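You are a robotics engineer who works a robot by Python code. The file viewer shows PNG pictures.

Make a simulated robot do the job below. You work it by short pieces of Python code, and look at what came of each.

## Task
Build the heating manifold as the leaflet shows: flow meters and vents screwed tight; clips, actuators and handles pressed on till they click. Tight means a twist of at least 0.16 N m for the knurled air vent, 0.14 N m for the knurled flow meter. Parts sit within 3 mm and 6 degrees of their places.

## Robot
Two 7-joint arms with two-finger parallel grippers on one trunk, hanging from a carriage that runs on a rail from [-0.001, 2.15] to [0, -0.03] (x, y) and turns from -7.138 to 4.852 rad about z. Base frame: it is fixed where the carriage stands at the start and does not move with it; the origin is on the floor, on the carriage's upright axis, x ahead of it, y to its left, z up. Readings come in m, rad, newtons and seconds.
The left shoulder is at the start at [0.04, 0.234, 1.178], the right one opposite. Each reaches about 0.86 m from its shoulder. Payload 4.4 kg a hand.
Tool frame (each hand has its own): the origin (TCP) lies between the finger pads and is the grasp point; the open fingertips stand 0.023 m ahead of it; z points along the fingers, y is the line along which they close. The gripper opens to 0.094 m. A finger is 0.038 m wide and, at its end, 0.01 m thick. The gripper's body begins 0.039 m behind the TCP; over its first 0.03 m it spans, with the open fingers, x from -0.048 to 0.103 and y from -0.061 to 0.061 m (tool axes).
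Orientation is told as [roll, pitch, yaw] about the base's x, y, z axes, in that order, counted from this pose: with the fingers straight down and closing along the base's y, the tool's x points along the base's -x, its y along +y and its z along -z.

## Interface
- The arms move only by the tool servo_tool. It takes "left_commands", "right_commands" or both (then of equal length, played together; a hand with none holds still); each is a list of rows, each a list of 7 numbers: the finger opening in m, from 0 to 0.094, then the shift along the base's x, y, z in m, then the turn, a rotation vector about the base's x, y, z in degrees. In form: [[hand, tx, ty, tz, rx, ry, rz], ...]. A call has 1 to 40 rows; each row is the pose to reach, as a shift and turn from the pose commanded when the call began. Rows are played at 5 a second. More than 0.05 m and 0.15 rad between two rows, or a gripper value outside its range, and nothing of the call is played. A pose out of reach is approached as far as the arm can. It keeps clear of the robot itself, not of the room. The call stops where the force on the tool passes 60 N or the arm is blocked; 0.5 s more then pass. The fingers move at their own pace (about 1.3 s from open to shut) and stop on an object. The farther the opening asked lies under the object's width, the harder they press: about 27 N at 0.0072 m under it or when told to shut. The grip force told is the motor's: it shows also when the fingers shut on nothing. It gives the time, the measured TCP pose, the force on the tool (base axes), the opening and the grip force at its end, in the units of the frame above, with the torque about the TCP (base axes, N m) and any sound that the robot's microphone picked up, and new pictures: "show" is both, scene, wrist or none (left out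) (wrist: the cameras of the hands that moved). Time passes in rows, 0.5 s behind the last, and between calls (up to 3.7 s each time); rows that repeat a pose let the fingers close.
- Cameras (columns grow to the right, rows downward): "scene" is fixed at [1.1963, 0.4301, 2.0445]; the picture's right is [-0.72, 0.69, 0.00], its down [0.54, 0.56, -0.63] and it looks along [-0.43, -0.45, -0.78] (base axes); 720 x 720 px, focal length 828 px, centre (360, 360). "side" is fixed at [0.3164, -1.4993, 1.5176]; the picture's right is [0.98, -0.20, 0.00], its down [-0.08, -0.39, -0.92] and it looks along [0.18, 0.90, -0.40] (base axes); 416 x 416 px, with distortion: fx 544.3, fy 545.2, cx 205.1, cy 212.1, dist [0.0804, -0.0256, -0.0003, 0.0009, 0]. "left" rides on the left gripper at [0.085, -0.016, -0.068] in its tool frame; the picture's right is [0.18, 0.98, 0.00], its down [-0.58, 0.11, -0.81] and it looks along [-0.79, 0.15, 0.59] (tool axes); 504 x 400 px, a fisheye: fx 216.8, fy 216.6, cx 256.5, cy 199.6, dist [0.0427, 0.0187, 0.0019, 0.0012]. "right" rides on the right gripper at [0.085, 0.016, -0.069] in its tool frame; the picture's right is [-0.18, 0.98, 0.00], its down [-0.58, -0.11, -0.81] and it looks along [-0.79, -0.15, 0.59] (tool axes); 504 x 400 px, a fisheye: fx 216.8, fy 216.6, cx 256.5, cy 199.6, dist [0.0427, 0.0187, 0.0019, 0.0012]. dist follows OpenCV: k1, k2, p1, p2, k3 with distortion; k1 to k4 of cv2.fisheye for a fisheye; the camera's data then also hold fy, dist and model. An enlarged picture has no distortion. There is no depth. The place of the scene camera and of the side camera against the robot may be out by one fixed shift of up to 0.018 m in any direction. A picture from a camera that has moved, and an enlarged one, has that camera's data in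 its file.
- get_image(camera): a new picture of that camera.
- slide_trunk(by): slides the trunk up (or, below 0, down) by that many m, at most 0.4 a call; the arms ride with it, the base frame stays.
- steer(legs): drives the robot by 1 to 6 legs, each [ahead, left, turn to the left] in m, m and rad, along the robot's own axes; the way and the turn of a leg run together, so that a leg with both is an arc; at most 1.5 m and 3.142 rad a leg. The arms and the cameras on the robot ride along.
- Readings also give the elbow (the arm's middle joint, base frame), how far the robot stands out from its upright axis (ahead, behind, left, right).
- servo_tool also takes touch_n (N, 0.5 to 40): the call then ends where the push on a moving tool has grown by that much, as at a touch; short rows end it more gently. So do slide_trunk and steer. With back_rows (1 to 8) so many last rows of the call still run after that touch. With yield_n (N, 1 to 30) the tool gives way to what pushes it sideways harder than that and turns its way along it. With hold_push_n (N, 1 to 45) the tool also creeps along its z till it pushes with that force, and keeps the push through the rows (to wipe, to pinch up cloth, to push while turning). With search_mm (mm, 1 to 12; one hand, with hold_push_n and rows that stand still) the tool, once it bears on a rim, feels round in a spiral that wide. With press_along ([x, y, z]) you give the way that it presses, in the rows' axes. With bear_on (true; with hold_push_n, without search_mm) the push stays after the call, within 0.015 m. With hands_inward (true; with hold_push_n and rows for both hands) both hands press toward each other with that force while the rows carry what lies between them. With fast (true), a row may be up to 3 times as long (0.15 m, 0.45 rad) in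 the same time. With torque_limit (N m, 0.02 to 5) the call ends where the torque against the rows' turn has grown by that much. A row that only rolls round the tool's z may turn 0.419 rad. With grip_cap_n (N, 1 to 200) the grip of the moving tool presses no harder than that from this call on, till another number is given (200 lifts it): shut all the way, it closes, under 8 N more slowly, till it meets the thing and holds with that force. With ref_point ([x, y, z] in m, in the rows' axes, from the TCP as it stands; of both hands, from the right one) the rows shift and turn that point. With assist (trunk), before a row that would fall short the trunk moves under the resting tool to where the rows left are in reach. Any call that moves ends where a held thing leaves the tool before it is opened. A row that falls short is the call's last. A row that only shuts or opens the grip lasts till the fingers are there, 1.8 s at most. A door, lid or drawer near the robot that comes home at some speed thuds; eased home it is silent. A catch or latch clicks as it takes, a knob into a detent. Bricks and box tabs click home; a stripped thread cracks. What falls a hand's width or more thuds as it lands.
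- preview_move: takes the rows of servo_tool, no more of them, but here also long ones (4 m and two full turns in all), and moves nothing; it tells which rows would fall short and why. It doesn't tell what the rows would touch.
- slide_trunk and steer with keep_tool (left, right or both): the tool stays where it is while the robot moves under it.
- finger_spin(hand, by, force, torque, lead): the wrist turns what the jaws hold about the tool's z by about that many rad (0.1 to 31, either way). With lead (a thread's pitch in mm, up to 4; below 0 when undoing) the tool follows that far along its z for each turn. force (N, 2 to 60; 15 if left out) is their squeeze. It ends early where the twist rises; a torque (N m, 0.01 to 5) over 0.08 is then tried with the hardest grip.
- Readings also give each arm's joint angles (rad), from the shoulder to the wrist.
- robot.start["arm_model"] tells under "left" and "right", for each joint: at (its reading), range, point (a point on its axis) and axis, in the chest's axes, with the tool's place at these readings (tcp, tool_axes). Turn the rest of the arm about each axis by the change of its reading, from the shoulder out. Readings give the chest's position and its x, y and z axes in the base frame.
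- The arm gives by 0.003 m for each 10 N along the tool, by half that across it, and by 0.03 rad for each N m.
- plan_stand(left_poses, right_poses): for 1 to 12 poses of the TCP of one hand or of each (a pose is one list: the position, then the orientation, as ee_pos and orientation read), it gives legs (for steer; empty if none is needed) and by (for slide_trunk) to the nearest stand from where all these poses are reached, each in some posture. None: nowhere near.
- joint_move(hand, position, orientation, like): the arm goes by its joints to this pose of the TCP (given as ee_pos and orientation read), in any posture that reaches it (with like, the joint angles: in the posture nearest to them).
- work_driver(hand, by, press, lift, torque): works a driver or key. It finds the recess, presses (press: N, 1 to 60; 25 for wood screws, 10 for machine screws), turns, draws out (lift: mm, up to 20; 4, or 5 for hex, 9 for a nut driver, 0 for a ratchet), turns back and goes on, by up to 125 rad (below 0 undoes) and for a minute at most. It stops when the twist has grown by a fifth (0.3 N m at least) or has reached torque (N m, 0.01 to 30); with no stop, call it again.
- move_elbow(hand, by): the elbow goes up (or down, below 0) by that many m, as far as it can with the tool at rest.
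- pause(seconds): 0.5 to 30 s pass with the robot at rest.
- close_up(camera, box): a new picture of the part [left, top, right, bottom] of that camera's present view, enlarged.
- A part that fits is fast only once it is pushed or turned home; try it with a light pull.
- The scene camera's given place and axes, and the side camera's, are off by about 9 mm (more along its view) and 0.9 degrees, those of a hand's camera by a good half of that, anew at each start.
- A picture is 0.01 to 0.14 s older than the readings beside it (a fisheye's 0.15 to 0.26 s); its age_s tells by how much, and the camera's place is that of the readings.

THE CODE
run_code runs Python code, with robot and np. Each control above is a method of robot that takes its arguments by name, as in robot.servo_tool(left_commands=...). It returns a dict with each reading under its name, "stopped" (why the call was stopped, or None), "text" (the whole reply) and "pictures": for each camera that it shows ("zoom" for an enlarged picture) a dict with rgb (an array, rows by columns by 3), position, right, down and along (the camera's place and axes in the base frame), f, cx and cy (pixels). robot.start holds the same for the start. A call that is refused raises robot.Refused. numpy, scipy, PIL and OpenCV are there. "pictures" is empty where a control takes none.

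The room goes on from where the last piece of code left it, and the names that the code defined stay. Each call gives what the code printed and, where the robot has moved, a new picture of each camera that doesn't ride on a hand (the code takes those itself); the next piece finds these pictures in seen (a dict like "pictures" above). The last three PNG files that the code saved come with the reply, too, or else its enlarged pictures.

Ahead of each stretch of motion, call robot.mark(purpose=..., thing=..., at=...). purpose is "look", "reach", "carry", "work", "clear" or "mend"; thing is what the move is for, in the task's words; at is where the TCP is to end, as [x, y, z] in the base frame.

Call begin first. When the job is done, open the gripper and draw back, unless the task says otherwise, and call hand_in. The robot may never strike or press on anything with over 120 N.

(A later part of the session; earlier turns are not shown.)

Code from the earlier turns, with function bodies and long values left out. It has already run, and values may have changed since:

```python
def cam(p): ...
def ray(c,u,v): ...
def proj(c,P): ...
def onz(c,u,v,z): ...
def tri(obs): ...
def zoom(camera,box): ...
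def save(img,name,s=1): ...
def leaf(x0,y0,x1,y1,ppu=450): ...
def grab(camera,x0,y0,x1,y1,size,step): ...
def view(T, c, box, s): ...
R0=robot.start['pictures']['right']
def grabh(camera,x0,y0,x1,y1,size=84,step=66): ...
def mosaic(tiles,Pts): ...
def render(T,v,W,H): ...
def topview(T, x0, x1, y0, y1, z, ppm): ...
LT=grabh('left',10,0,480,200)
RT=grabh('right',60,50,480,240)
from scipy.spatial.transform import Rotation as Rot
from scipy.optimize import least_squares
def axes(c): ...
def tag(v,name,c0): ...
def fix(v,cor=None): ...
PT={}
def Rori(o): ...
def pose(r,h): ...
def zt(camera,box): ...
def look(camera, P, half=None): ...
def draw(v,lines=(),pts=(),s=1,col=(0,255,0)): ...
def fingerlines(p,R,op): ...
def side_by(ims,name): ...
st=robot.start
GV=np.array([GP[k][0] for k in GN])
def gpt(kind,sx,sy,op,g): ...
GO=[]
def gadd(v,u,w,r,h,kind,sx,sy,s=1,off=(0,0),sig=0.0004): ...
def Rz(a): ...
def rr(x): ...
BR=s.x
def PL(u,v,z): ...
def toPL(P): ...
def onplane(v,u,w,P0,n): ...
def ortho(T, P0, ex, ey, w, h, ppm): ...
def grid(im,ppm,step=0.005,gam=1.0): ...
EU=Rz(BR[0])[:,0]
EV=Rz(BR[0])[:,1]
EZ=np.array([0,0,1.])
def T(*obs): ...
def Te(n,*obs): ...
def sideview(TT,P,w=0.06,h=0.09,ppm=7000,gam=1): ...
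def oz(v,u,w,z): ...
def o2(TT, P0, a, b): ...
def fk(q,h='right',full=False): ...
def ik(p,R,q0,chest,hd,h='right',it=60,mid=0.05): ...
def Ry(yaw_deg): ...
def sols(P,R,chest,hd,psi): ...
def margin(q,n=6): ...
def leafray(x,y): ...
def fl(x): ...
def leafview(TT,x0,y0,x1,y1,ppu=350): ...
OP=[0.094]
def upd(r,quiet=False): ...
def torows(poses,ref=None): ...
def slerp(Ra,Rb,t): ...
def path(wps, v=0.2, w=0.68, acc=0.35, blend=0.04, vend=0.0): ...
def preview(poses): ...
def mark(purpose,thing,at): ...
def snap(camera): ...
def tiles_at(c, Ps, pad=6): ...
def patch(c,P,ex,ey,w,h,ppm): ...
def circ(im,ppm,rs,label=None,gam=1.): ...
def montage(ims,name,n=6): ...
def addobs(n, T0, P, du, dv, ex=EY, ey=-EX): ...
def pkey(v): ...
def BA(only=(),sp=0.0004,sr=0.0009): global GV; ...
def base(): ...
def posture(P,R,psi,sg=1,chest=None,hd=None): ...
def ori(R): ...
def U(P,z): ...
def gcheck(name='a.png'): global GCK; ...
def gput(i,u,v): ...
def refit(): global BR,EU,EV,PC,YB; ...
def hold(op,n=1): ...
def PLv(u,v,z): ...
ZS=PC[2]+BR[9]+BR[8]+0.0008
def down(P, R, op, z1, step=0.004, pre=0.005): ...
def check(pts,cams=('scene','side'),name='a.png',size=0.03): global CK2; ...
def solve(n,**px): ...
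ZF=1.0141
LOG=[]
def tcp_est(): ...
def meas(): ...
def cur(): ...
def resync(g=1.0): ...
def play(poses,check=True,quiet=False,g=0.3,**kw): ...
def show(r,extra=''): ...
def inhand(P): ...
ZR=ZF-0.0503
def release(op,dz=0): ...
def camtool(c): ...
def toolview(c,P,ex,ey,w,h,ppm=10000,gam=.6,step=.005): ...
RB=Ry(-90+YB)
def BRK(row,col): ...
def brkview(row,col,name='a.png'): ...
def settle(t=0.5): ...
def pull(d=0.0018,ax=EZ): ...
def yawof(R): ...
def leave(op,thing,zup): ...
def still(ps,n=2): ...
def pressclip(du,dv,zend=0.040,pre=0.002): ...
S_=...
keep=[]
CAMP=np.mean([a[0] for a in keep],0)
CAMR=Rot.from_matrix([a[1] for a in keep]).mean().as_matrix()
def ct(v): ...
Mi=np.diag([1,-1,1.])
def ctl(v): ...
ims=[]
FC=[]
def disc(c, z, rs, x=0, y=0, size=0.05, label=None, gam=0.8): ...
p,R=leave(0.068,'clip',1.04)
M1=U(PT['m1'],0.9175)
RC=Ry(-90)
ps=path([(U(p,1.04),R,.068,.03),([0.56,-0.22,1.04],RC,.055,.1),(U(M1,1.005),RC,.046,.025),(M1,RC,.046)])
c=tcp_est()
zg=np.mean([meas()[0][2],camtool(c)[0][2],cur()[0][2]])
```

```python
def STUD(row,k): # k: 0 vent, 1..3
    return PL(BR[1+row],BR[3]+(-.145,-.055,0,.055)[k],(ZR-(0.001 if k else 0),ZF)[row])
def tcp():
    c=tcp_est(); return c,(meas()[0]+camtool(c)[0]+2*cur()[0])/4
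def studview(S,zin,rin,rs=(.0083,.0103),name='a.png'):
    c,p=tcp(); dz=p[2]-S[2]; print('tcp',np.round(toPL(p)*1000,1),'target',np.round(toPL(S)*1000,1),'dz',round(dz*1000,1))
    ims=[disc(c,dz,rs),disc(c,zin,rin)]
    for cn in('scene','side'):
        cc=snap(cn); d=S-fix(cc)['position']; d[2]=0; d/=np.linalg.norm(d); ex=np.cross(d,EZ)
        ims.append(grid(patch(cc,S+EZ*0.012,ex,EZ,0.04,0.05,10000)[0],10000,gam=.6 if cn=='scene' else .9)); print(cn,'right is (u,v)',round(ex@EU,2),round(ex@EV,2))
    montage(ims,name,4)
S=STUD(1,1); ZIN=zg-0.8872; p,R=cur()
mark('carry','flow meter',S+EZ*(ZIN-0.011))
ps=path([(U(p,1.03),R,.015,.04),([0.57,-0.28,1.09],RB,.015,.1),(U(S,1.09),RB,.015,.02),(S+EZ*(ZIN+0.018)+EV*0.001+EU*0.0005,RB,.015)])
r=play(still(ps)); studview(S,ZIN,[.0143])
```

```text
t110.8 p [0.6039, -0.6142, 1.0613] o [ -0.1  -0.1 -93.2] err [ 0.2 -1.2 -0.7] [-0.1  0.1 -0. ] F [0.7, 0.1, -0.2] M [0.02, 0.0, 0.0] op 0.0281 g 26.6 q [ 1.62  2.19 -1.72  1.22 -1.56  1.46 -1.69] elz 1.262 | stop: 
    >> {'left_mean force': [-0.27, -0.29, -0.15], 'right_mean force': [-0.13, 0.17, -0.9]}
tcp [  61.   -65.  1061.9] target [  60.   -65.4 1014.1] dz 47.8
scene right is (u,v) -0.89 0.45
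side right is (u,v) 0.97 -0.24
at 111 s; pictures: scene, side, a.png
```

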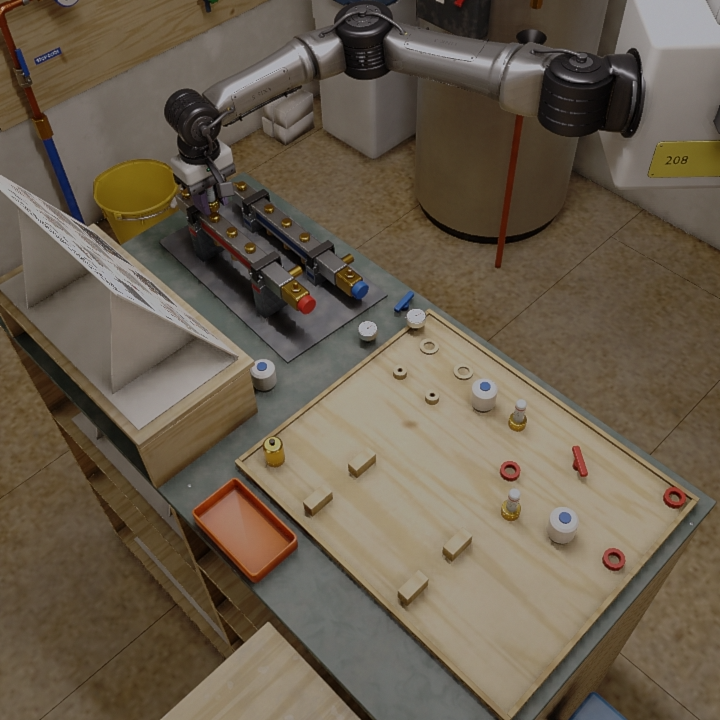

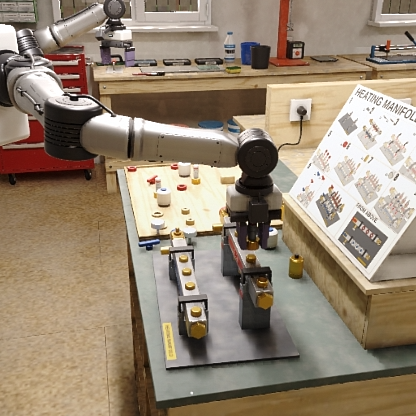

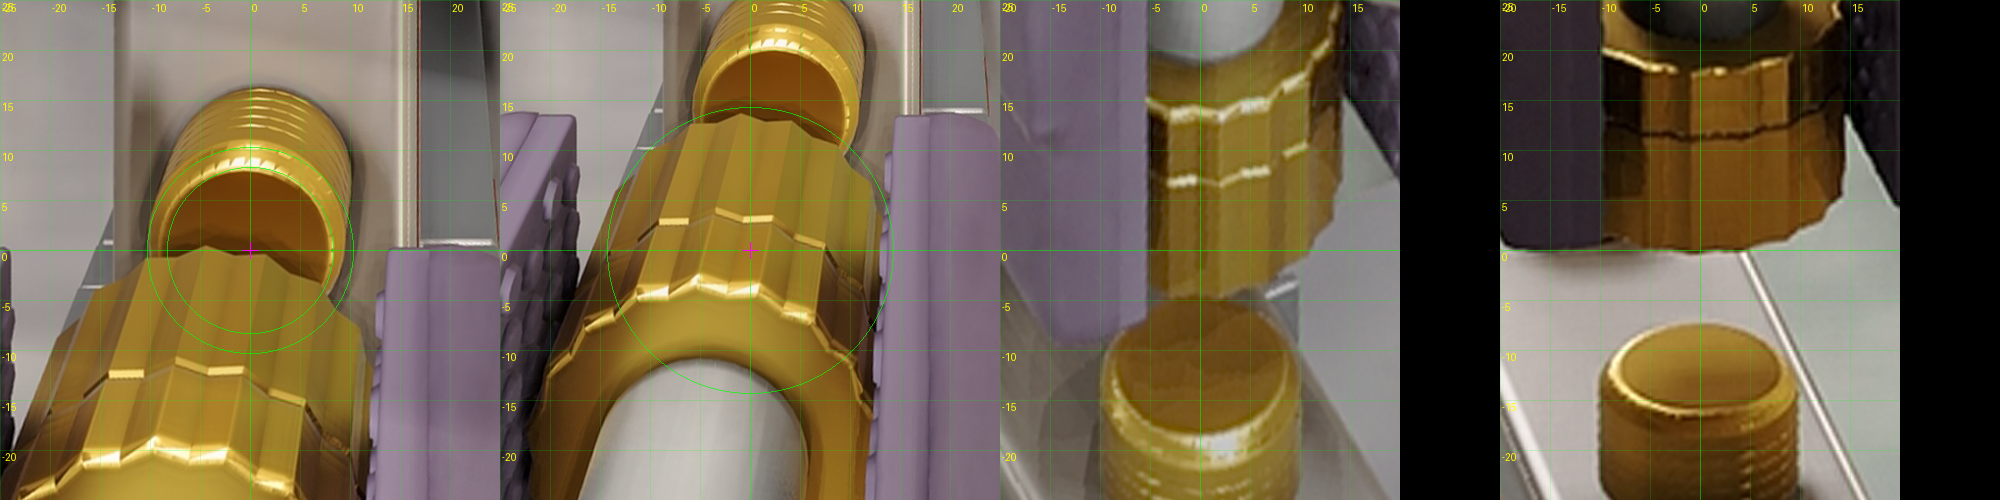

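```python
p,R=cur(); P1=p+EV*0.0003
r=play(down(P1,R,0.015,S[2]+ZIN-0.012,pre=0.002),touch_n=4)
print('nut bottom below stud top',round((S[2]+ZIN-meas()[0][2])*1000,1)); print(r["right joints allow a turn about the tool's z of"])
```

```text
t113.0 p [0.604, -0.6138, 1.0363] o [ -0.2  -0.1 -93.2] err [ 0.2 -0.7  0. ] [-0.   0.2 -0. ] F [-0.9, 0.6, 0.3] M [-0.01, 0.02, 0.0] op 0.0281 g 27.6 q [ 1.69  2.19 -1.8   1.21 -1.58  1.42 -1.69] elz 1.2501 | stop: stopped in row 8 (right hand): the force on the tool changed by as much as was asked; the commanded pose now l
nut bottom below stud top 7.7
[4.712, -1.222]
at 113 s; pictures: scene, side
```

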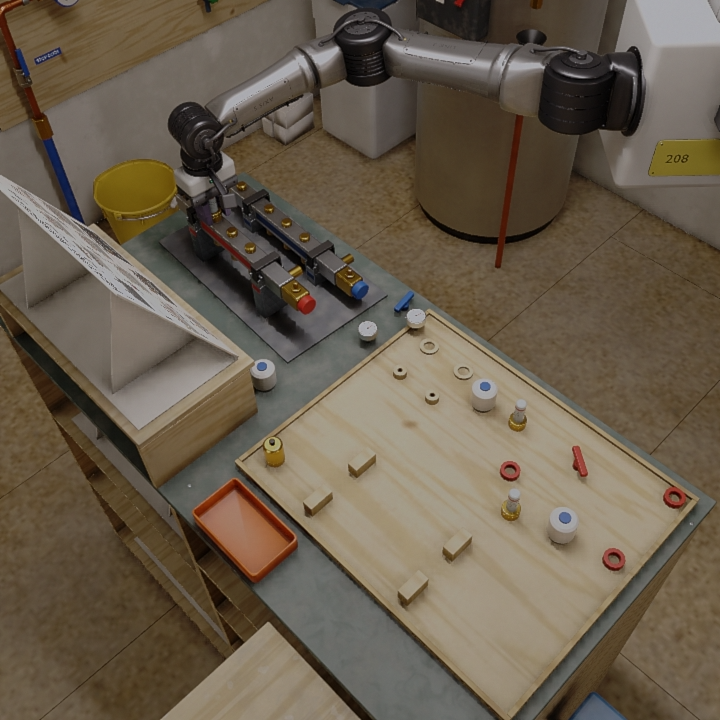

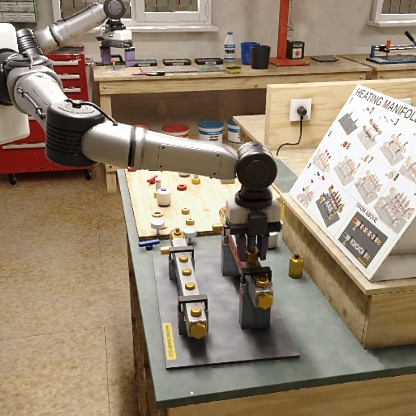

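```python
def sidepic(S,dz=0.0,w=0.05,h=0.06,cams=('scene','side')):
    ims=[]
    for cn in cams:
        cc=snap(cn); d=S-fix(cc)['position']; d[2]=0; d/=np.linalg.norm(d); ex=np.cross(d,EZ)
        ims.append(grid(patch(cc,S+EZ*dz,ex,EZ,w,h,10000)[0],10000,gam=.6 if cn=='scene' else .9))
    return ims
before=sidepic(S)
p,R=cur(); mark('work','flow meter',p-EZ*0.003)
r=play([(p-EZ*0.0008,R,0.015)],g=0,check=False)
r=robot.finger_spin(hand='right',by=15,force=15,torque=0.2,lead=2.0); upd(r,True); show(r); resync(); OP[0]=r['right_opening']
print(r['text'][-500:])
montage(before+sidepic(S),'a.png',4)
```

```text
t113.5 p [0.604, -0.6139, 1.0363] o [ -0.2  -0.1 -93.2] err [ 0.2 -0.8  0.8] [-0.   0.2 -0. ] F [-1.3, 1.0, 3.4] M [0.0, 0.08, -0.06] op 0.0281 g 27.0 q [ 1.69  2.19 -1.8   1.21 -1.58  1.42 -1.69] elz 1.2501 | stop: 
t166.2 p [0.6041, -0.613, 1.0413] o [   0.2    0.  -163.4]  F [0.3, -0.7, 0.3] M [0.03, 0.01, 0.01] op 0.0276 g 15.7 q [ 0.84  2.07 -1.82  1.21 -0.8   0.94 -0.67] elz 1.378 | stop: it has come off its thread and is still held
    >> {'heard': 'pop', 'fingers rolled': 10.647, 'strokes': 5}
pening: 0.0276
right_grip_force: 15.7
right_joint angles: [0.841, 2.073, -1.817, 1.213, -0.805, 0.939, -0.667]
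right_elbow: [0.3542, -0.4896, 1.378]
trunk travel left (down, up): [-0.577, 0.193]
robot x, y, heading: [0.0037, -0.0278, 0.793]
stands out: [0.694, 0.158, 0.321, 0.923]
chest position: [-0.0004, -0.0271, 1.2792]
chest axes: [[0.7014, 0.7128, 0.0], [-0.7128, 0.7014, 0.0], [0.0, 0.0, 1.0]]
heard: pop
fingers rolled: 10.647
strokes: 5
stopped: it has come off its thread and is still held
at 166 s; pictures: scene, side, a.png
```

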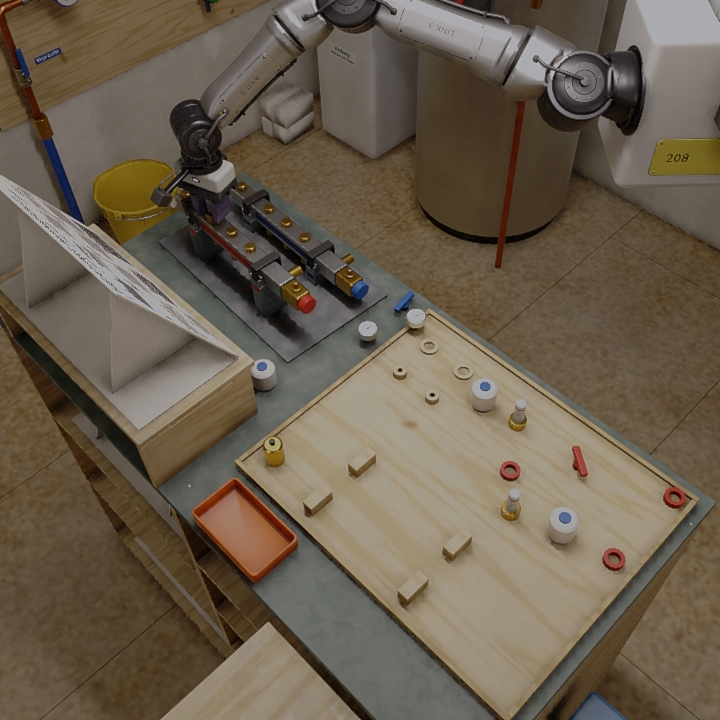

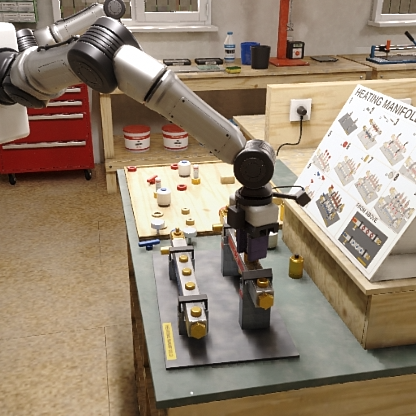

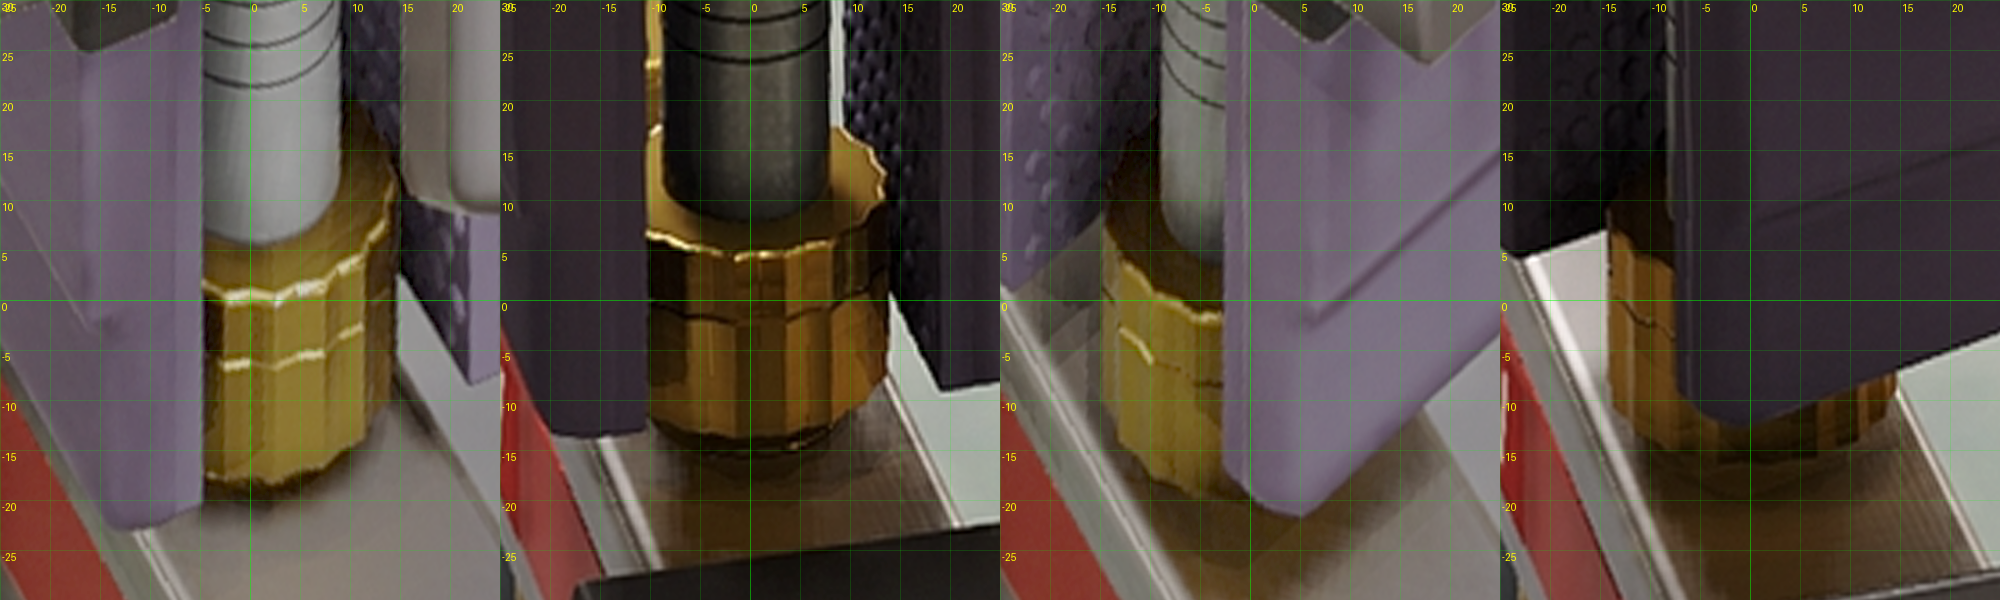

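```python
r=settle(); show(r)
c,p=tcp(); print(p, S)
montage([disc(c,p[2]-(S[2]-0.011),[.0143]),toolview(c,[0,0,0.015],[0,1,0],[0,0,1],0.05,0.08,gam=.8)]+sidepic(S,0.005,0.05,0.08),'a.png',4)
save(c['rgb'],'b.png',2)
```

```text
t166.7 p [0.6041, -0.613, 1.0413] o [   0.3    0.1 -163.2]  F [0.0, 0.2, -0.2] M [-0.01, 0.01, 0.02] op 0.0274 g 26.5 q [ 0.84  2.07 -1.82  1.21 -0.8   0.94 -0.67] elz 1.378 | stop: 
    >> {'left_mean force': [0.24, -0.25, -0.07], 'right_mean force': [0.26, -0.07, 0.05]}
[ 0.60430883 -0.61331023  1.04110696] [ 0.603146   -0.61401278  1.0141    ]
at 167 s; pictures: scene, side, a.png, b.png
```

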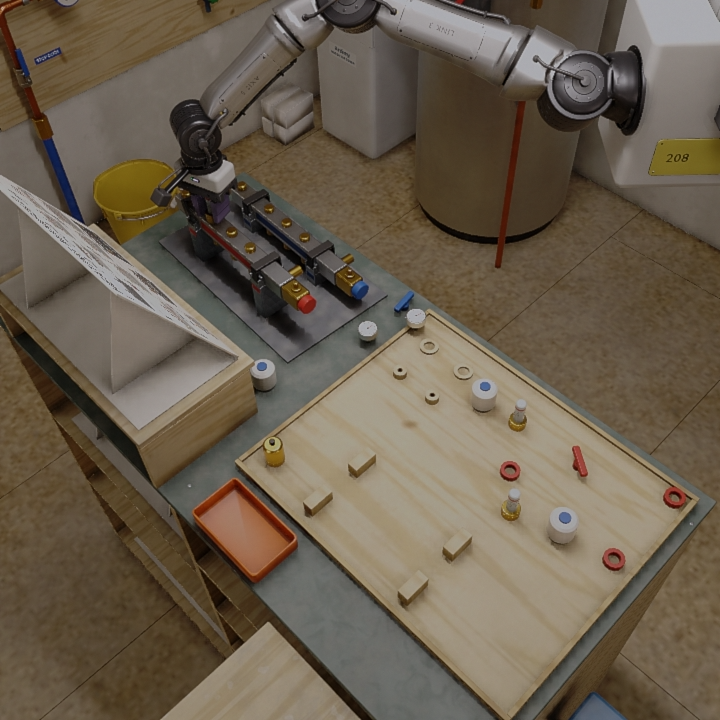

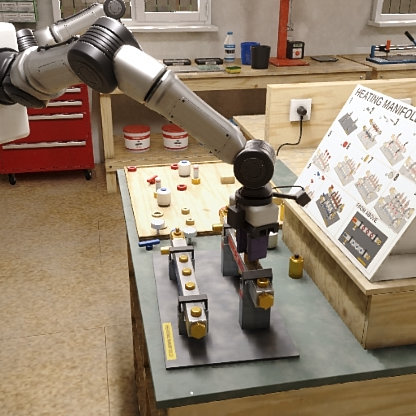

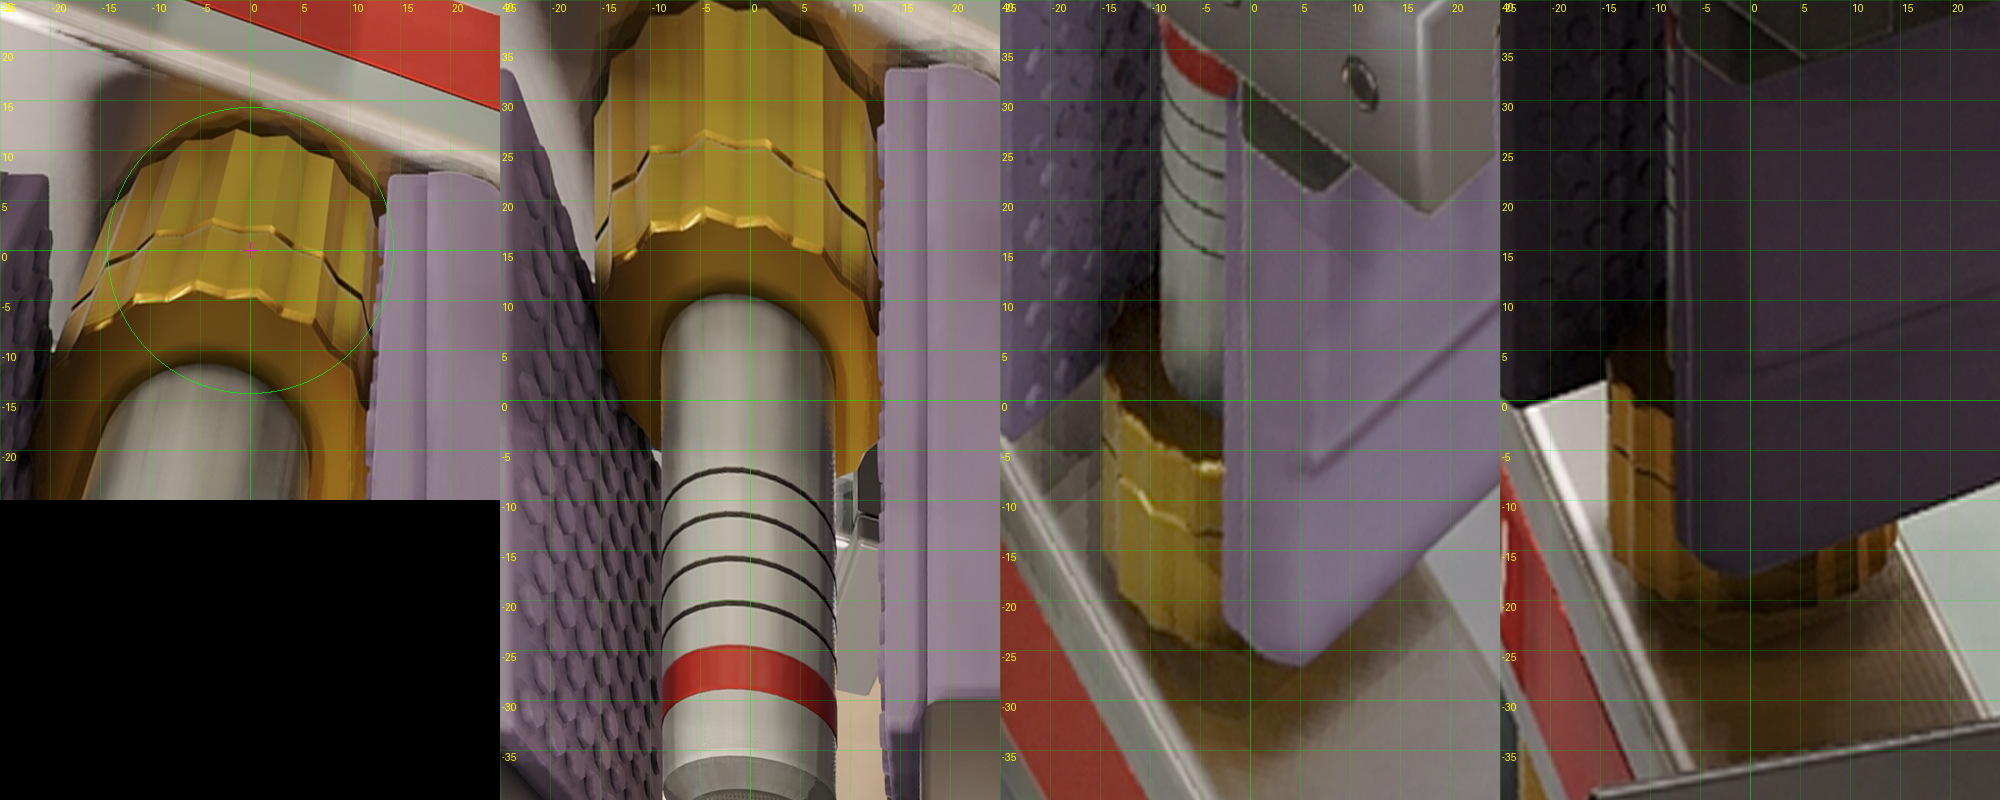

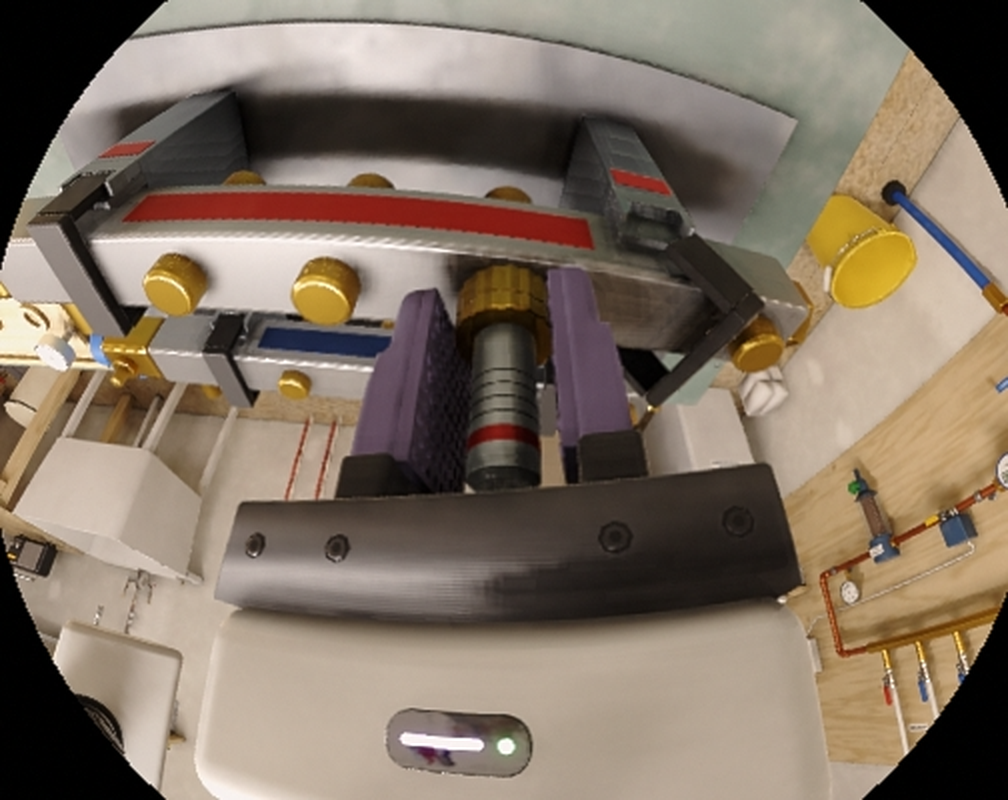

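```python
B=BRK(1,-1)
cd=snap('side'); cs=snap('scene'); c=snap('right')
a=grid(patch(cd,B-EV*0.0105+EZ*0.03,EU,EZ,0.10,0.10,8000)[0],8000,gam=.7)
b=grid(patch(c,B+EU*0.027+EZ*0.03,EV,EZ,0.10,0.10,8000)[0],8000,gam=.6)
s_=grid(patch(cs,B+EU*0.027+EZ*0.03,EV,EZ,0.10,0.10,8000)[0],8000,gam=.5)
B2=BRK(1,1)
b2=grid(patch(c,B2+EU*0.027+EZ*0.03,EV,EZ,0.10,0.10,8000)[0],8000,gam=.6)
montage([a,b,s_,b2],'a.png',2)
```

```text
at 167 s; pictures: a.png
```

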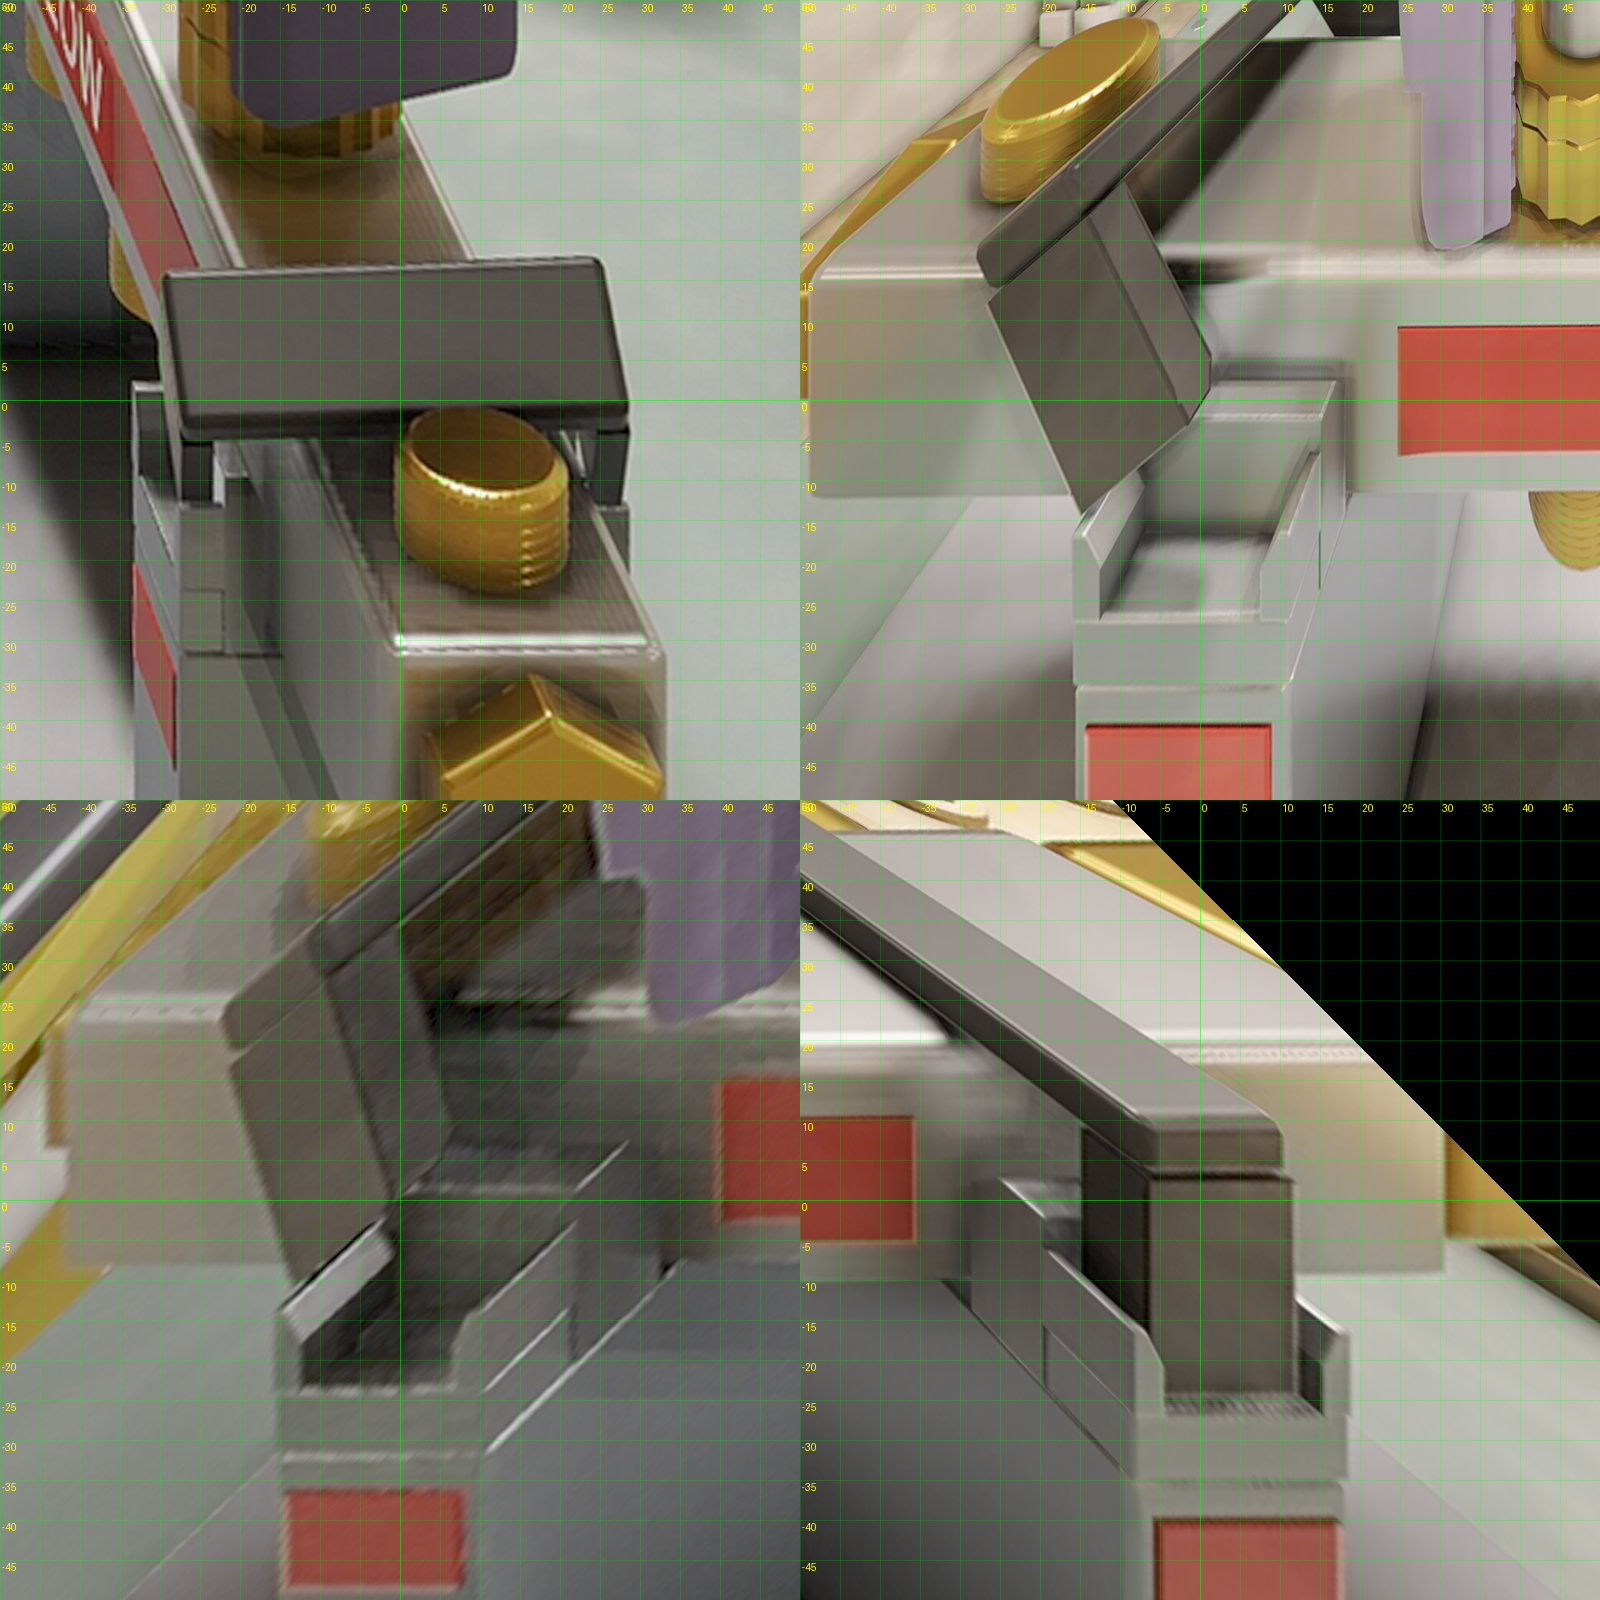

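```python
def pobs(cc,P0,ex,ey,a,b):
    w=fix(tiles_at(cc,[P0])[0]); u,v=proj(w,np.array(P0)+(a*np.array(ex)+b*np.array(ey))/1000); return (w,u,v)
Ph=B+EU*0.027+EZ*0.03; Pd=B-EV*0.0105+EZ*0.03
ob=[ # local corner (u,v,z from top centre), observations
((27,-8.5,0),[pobs(c,Ph,EV,EZ,-27.8,19.5),pobs(cs,Ph,EV,EZ,-22.3,23),pobs(cd,Pd,EU,EZ,28.3,-1)]),
((27,8.5,0),[pobs(c,Ph,EV,EZ,-15.5,29),pobs(cs,Ph,EV,EZ,-11,34.3),pobs(cd,Pd,EU,EZ,25,18)]),
((-27,8.5,0),[pobs(cd,Pd,EU,EZ,-29.8,16.3)]),((-27,-8.5,0),[pobs(cd,Pd,EU,EZ,-27.2,-3.3)]),
((27,-8.5,-33.5),[pobs(c,Ph,EV,EZ,-15,-13.5),pobs(cs,Ph,EV,EZ,-13,-11)]),
((27,8.5,-33.5),[pobs(c,Ph,EV,EZ,-1.3,-2.7),pobs(cs,Ph,EV,EZ,-0.5,0.5)])]
RP=Rz(BR[0])
def fc(x):
    Q=RP@Rot.from_rotvec(x[3:]).as_matrix(); out=[]
    for L,os_ in ob:
        P=B+RP@x[:3]+Q@np.array(L)/1000
        for w,u,v in os_:
            d=ray(w,u,v); e=P-w['position']; out+=list(e-d*(e@d))
    return out
s=least_squares(fc,[0,-.015,.052,.4,0,0]); print(np.round(s.x[:3]*1000,1),np.round(np.degrees(s.x[3:]),1),np.round(np.linalg.norm(s.fun.reshape(-1,3),axis=1)*1000,1))
QC=RP@Rot.from_rotvec(s.x[3:]).as_matrix(); TC=B+RP@s.x[:3]
for L in((27,-8.5,-33.5),(27,8.5,-33.5),(-27,-8.5,-33.5),(-27,8.5,-33.5),(0,-8.5,-6)): print(L,np.round(RP.T@(TC+QC@np.array(L)/1000-B)*1000,1))
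```

```text
[ -4.7 -24.7  45.9] [39.9 -8.4 -4.7] [0.8 1.  0.7 1.3 0.4 0.5 0.4 0.3 1.  0.6 0.3 1.5]
(27, -8.5, -33.5) [ 27.2 -13.3  17.9]
(27, 8.5, -33.5) [27.6 -0.3 28.9]
(-27, -8.5, -33.5) [-26.1  -6.6  12.1]
(-27, 8.5, -33.5) [-25.7   6.4  23.1]
(0, -8.5, -6) [ -3.9 -27.4  35.8]
at 167 s; pictures: 643_zoom.png, 644_zoom.png, 645_zoom.png
```

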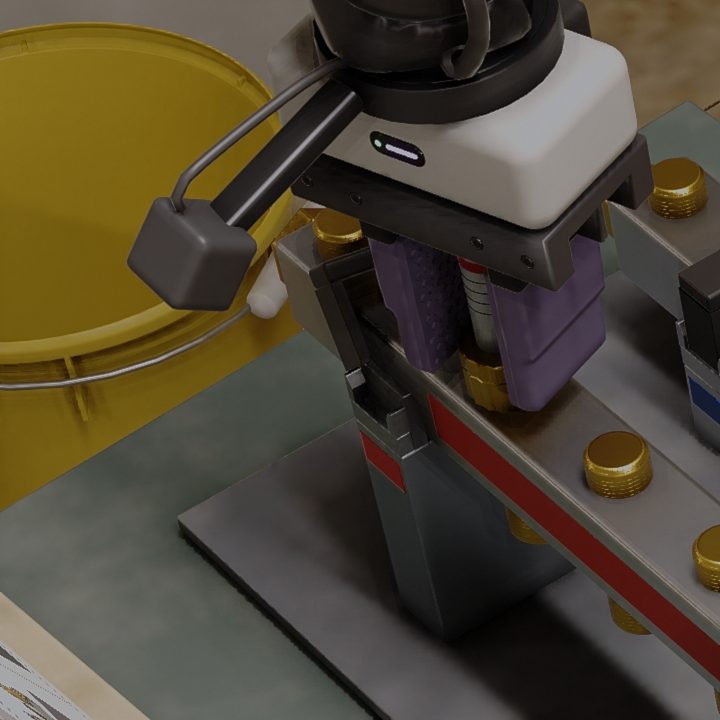

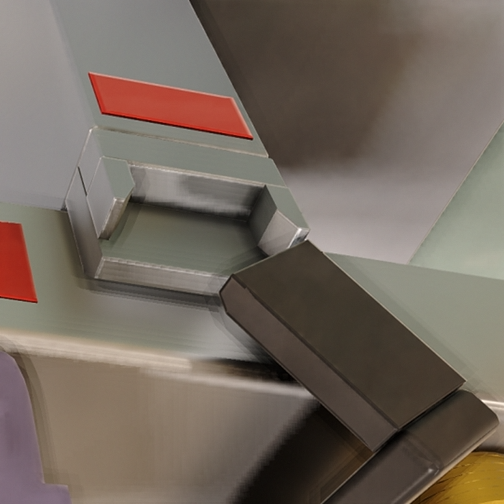

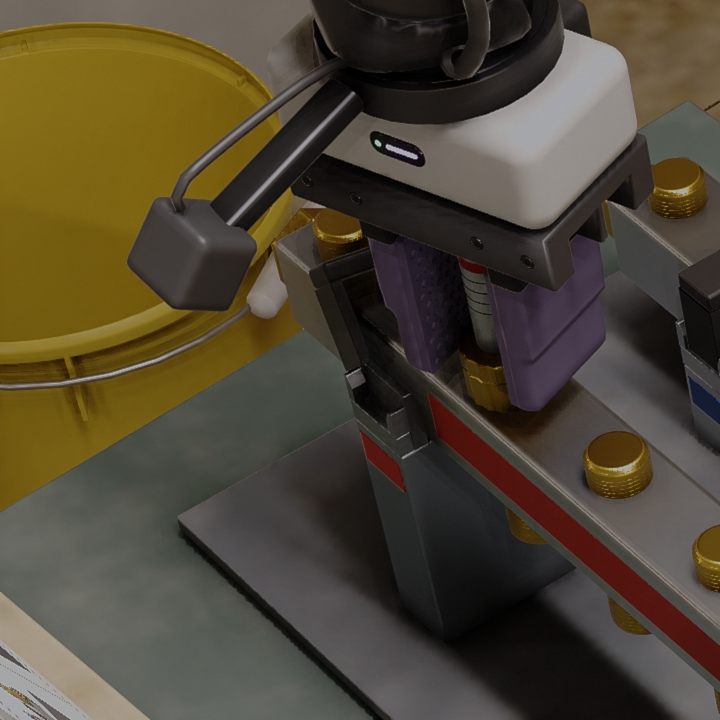

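```python
resync()
p,R=cur()
e_=QC[:,0]; zt_=-EZ+e_*(e_@EZ); zt_/=np.linalg.norm(zt_); RC=np.stack([np.cross(e_,zt_),e_,zt_],1); print(yawof(RC),np.degrees(ori(RC)))
GC=TC-QC[:,2]*0.010-zt_*0.0115; print(np.round(RP.T@(GC-B)*1000,1))
mark('mend','clip',GC)
r=play([(p,R,0.038)],g=0,quiet=True,check=False)
ps=path([(U(p,1.105),R,.04,.012),(GC-zt_*0.085,RC,.072,.012),(GC,RC,.072)],v=0.14)
print(len(ps)); r=play(still(ps,1))
c=tcp_est(); save(c['rgb'],'b.png',2)
p_,R_=camtool(c); print('clip centre in tool',np.round(R_.T@(TC-QC[:,2]*0.010-p_)*1000,1))
montage(sidepic(STUD(1,1),0.02,0.05,0.08),'a.png')
```

```text
-100.28220497323396 [   6.14474453    0.         -100.28220497]
[ -4.3 -18.2  49.7]
16
t171.4 p [0.5951, -0.6779, 1.0193] o [   6.3   -0.2 -100.5] err [-0.3 -0.7  0.4] [-0.2 -0.1 -0.2] F [0.0, 0.3, -0.3] M [0.03, 0.01, 0.01] op 0.0724 g 0.0 q [ 1.25  2.09 -2.02  1.   -0.95  0.97 -1.89] elz 1.3184 | stop: 
clip centre in tool [-0.8  0.6 11.8]
at 171 s; pictures: scene, side, b.png, a.png
```

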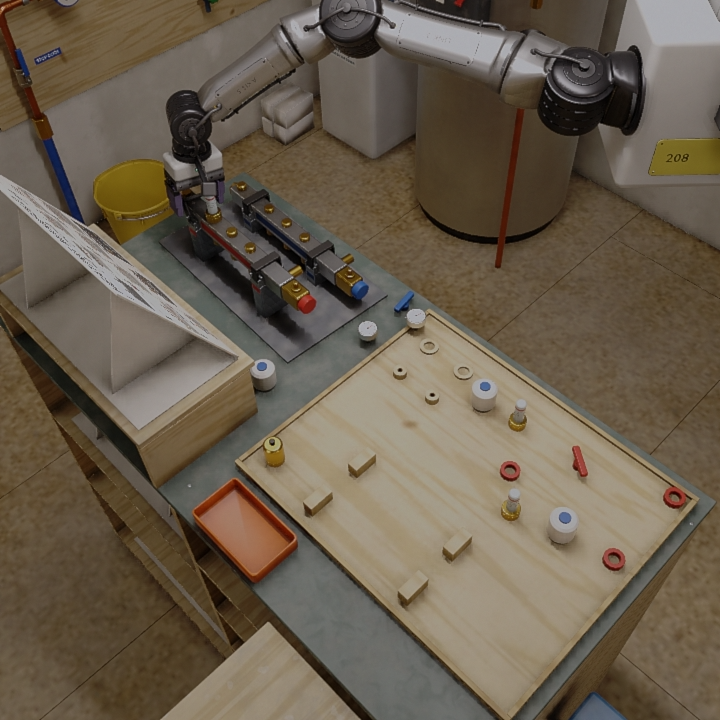

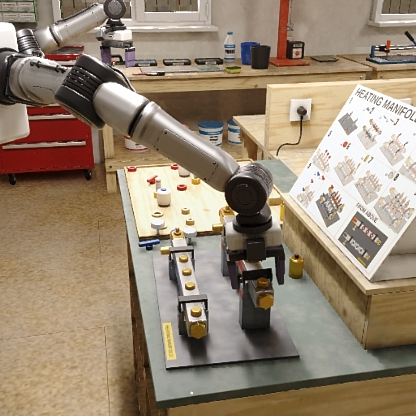

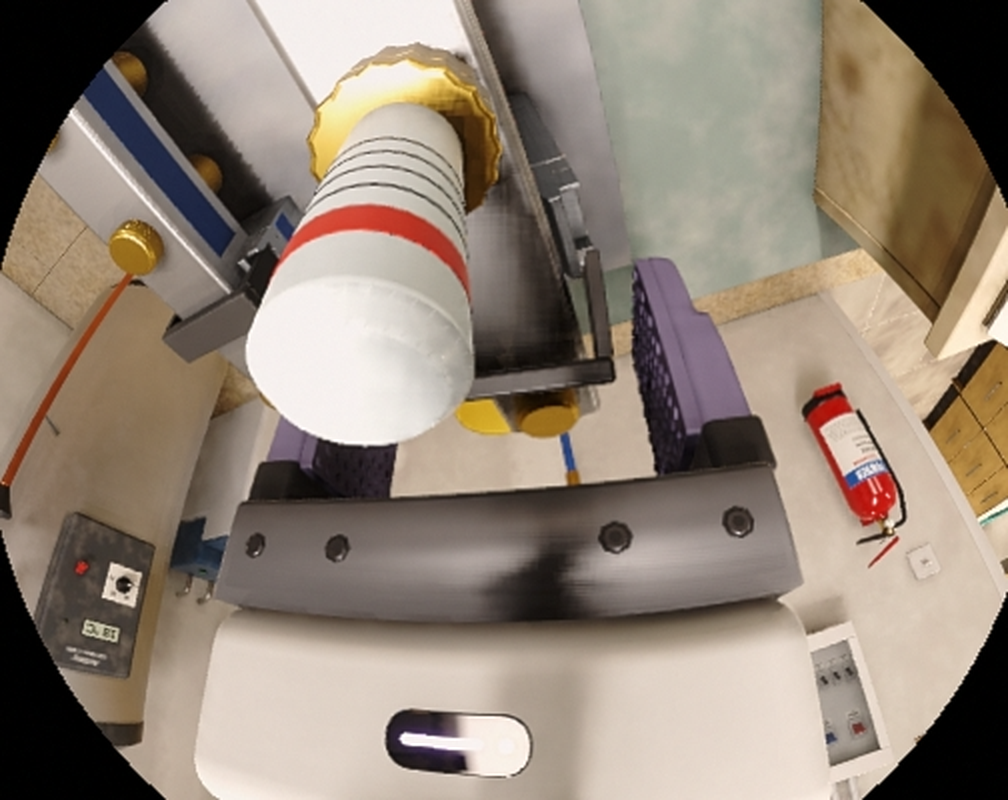

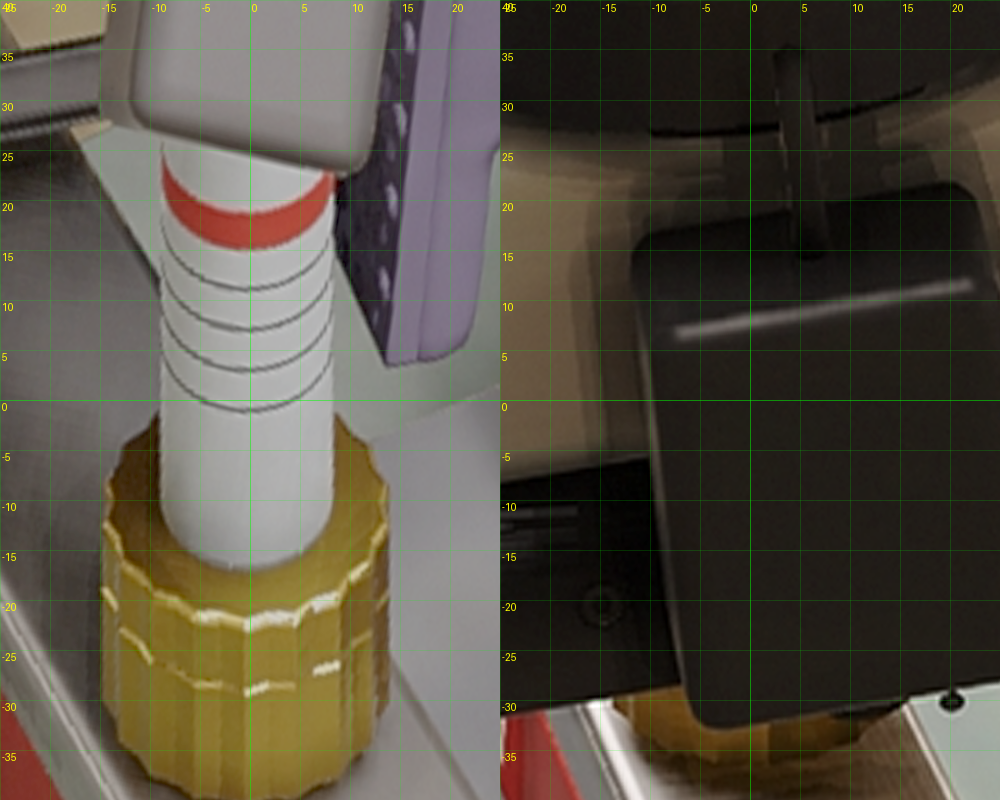

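```python
p,R=cur()
r=play([(p,R,0.04)]*2,g=0)
assert 0.051<r['right_opening']<0.057
Et=R.T@(TC+QC@np.array([0,-.0085,-.006])-p); Et[1]=0; print(Et)
RL=Rot.from_rotvec(EU*np.radians(-20)).as_matrix()@RB
Ew=PL(BR[2],0.009,ZS+0.034); PT_=Ew-RL@Et
mark('mend','clip',PT_)
ps=path([(U(p,1.105),R,.04,.015),(U(PT_,1.105),RL,.04,.02),(PT_+EZ*0.012,RL,.04)],v=0.13)
r=play(ps)
p,R=cur(); r=play(down(p,R,0.04,PT_[2]-0.003,step=0.003,pre=0.003),touch_n=2.5)
print((meas()[0]-PT_)*1000)
c=tcp_est(); save(c['rgb'],'b.png',2)
cs=snap('scene'); save(grid(patch(cs,PL(BR[2]+0.027,0.017,ZS+0.03),EV,EZ,0.10,0.08,8000)[0],8000,gam=.5),'a.png')
```

```text
t172.6 p [0.595, -0.6763, 1.0195] o [   6.1   -0.1 -100.5] err [-0.3  1.1  0.5] [ 0.   0.1 -0.2] F [1.9, -0.4, 1.1] M [0.0, -0.06, 0.01] op 0.0538 g 26.5 q [ 1.27  2.09 -2.01  0.99 -0.97  0.99 -1.88] elz 1.3124 | stop: 
    >> {'left_mean force': [0.01, 0.04, -0.06], 'right_mean force': [0.69, -0.14, 0.09]}
[-0.00883066  0.          0.0141019 ]
t175.8 p [0.6074, -0.5258, 1.0243] o [ -0.1 -19.9 -93.3] err [-0.6  0.8 -1.1] [ 0.1  0.1 -0.2] F [0.5, 0.1, -0.8] M [-0.01, -0.02, 0.0] op 0.0538 g 27.3 q [ 0.57  2.08 -1.56  1.63 -1.46  0.83 -1.09] elz 1.4108 | stop: 
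t177.4 p [0.6078, -0.5255, 1.0143] o [ -0.1 -19.9 -93.3] err [-0.   0.9  0. ] [ 0.   0.1 -0.1] F [-0.1, -0.1, 1.4] M [-0.02, -0.02, -0.01] op 0.0538 g 26.7 q [ 0.6   2.06 -1.58  1.62 -1.48  0.83 -1.08] elz 1.4021 | stop: stopped in row 5 (right hand): the force on the tool changed by as much as was asked; the commanded pose now l
[-0.17166886  1.0932317   0.93482744]
at 177 s; pictures: scene, side, b.png, a.png
```

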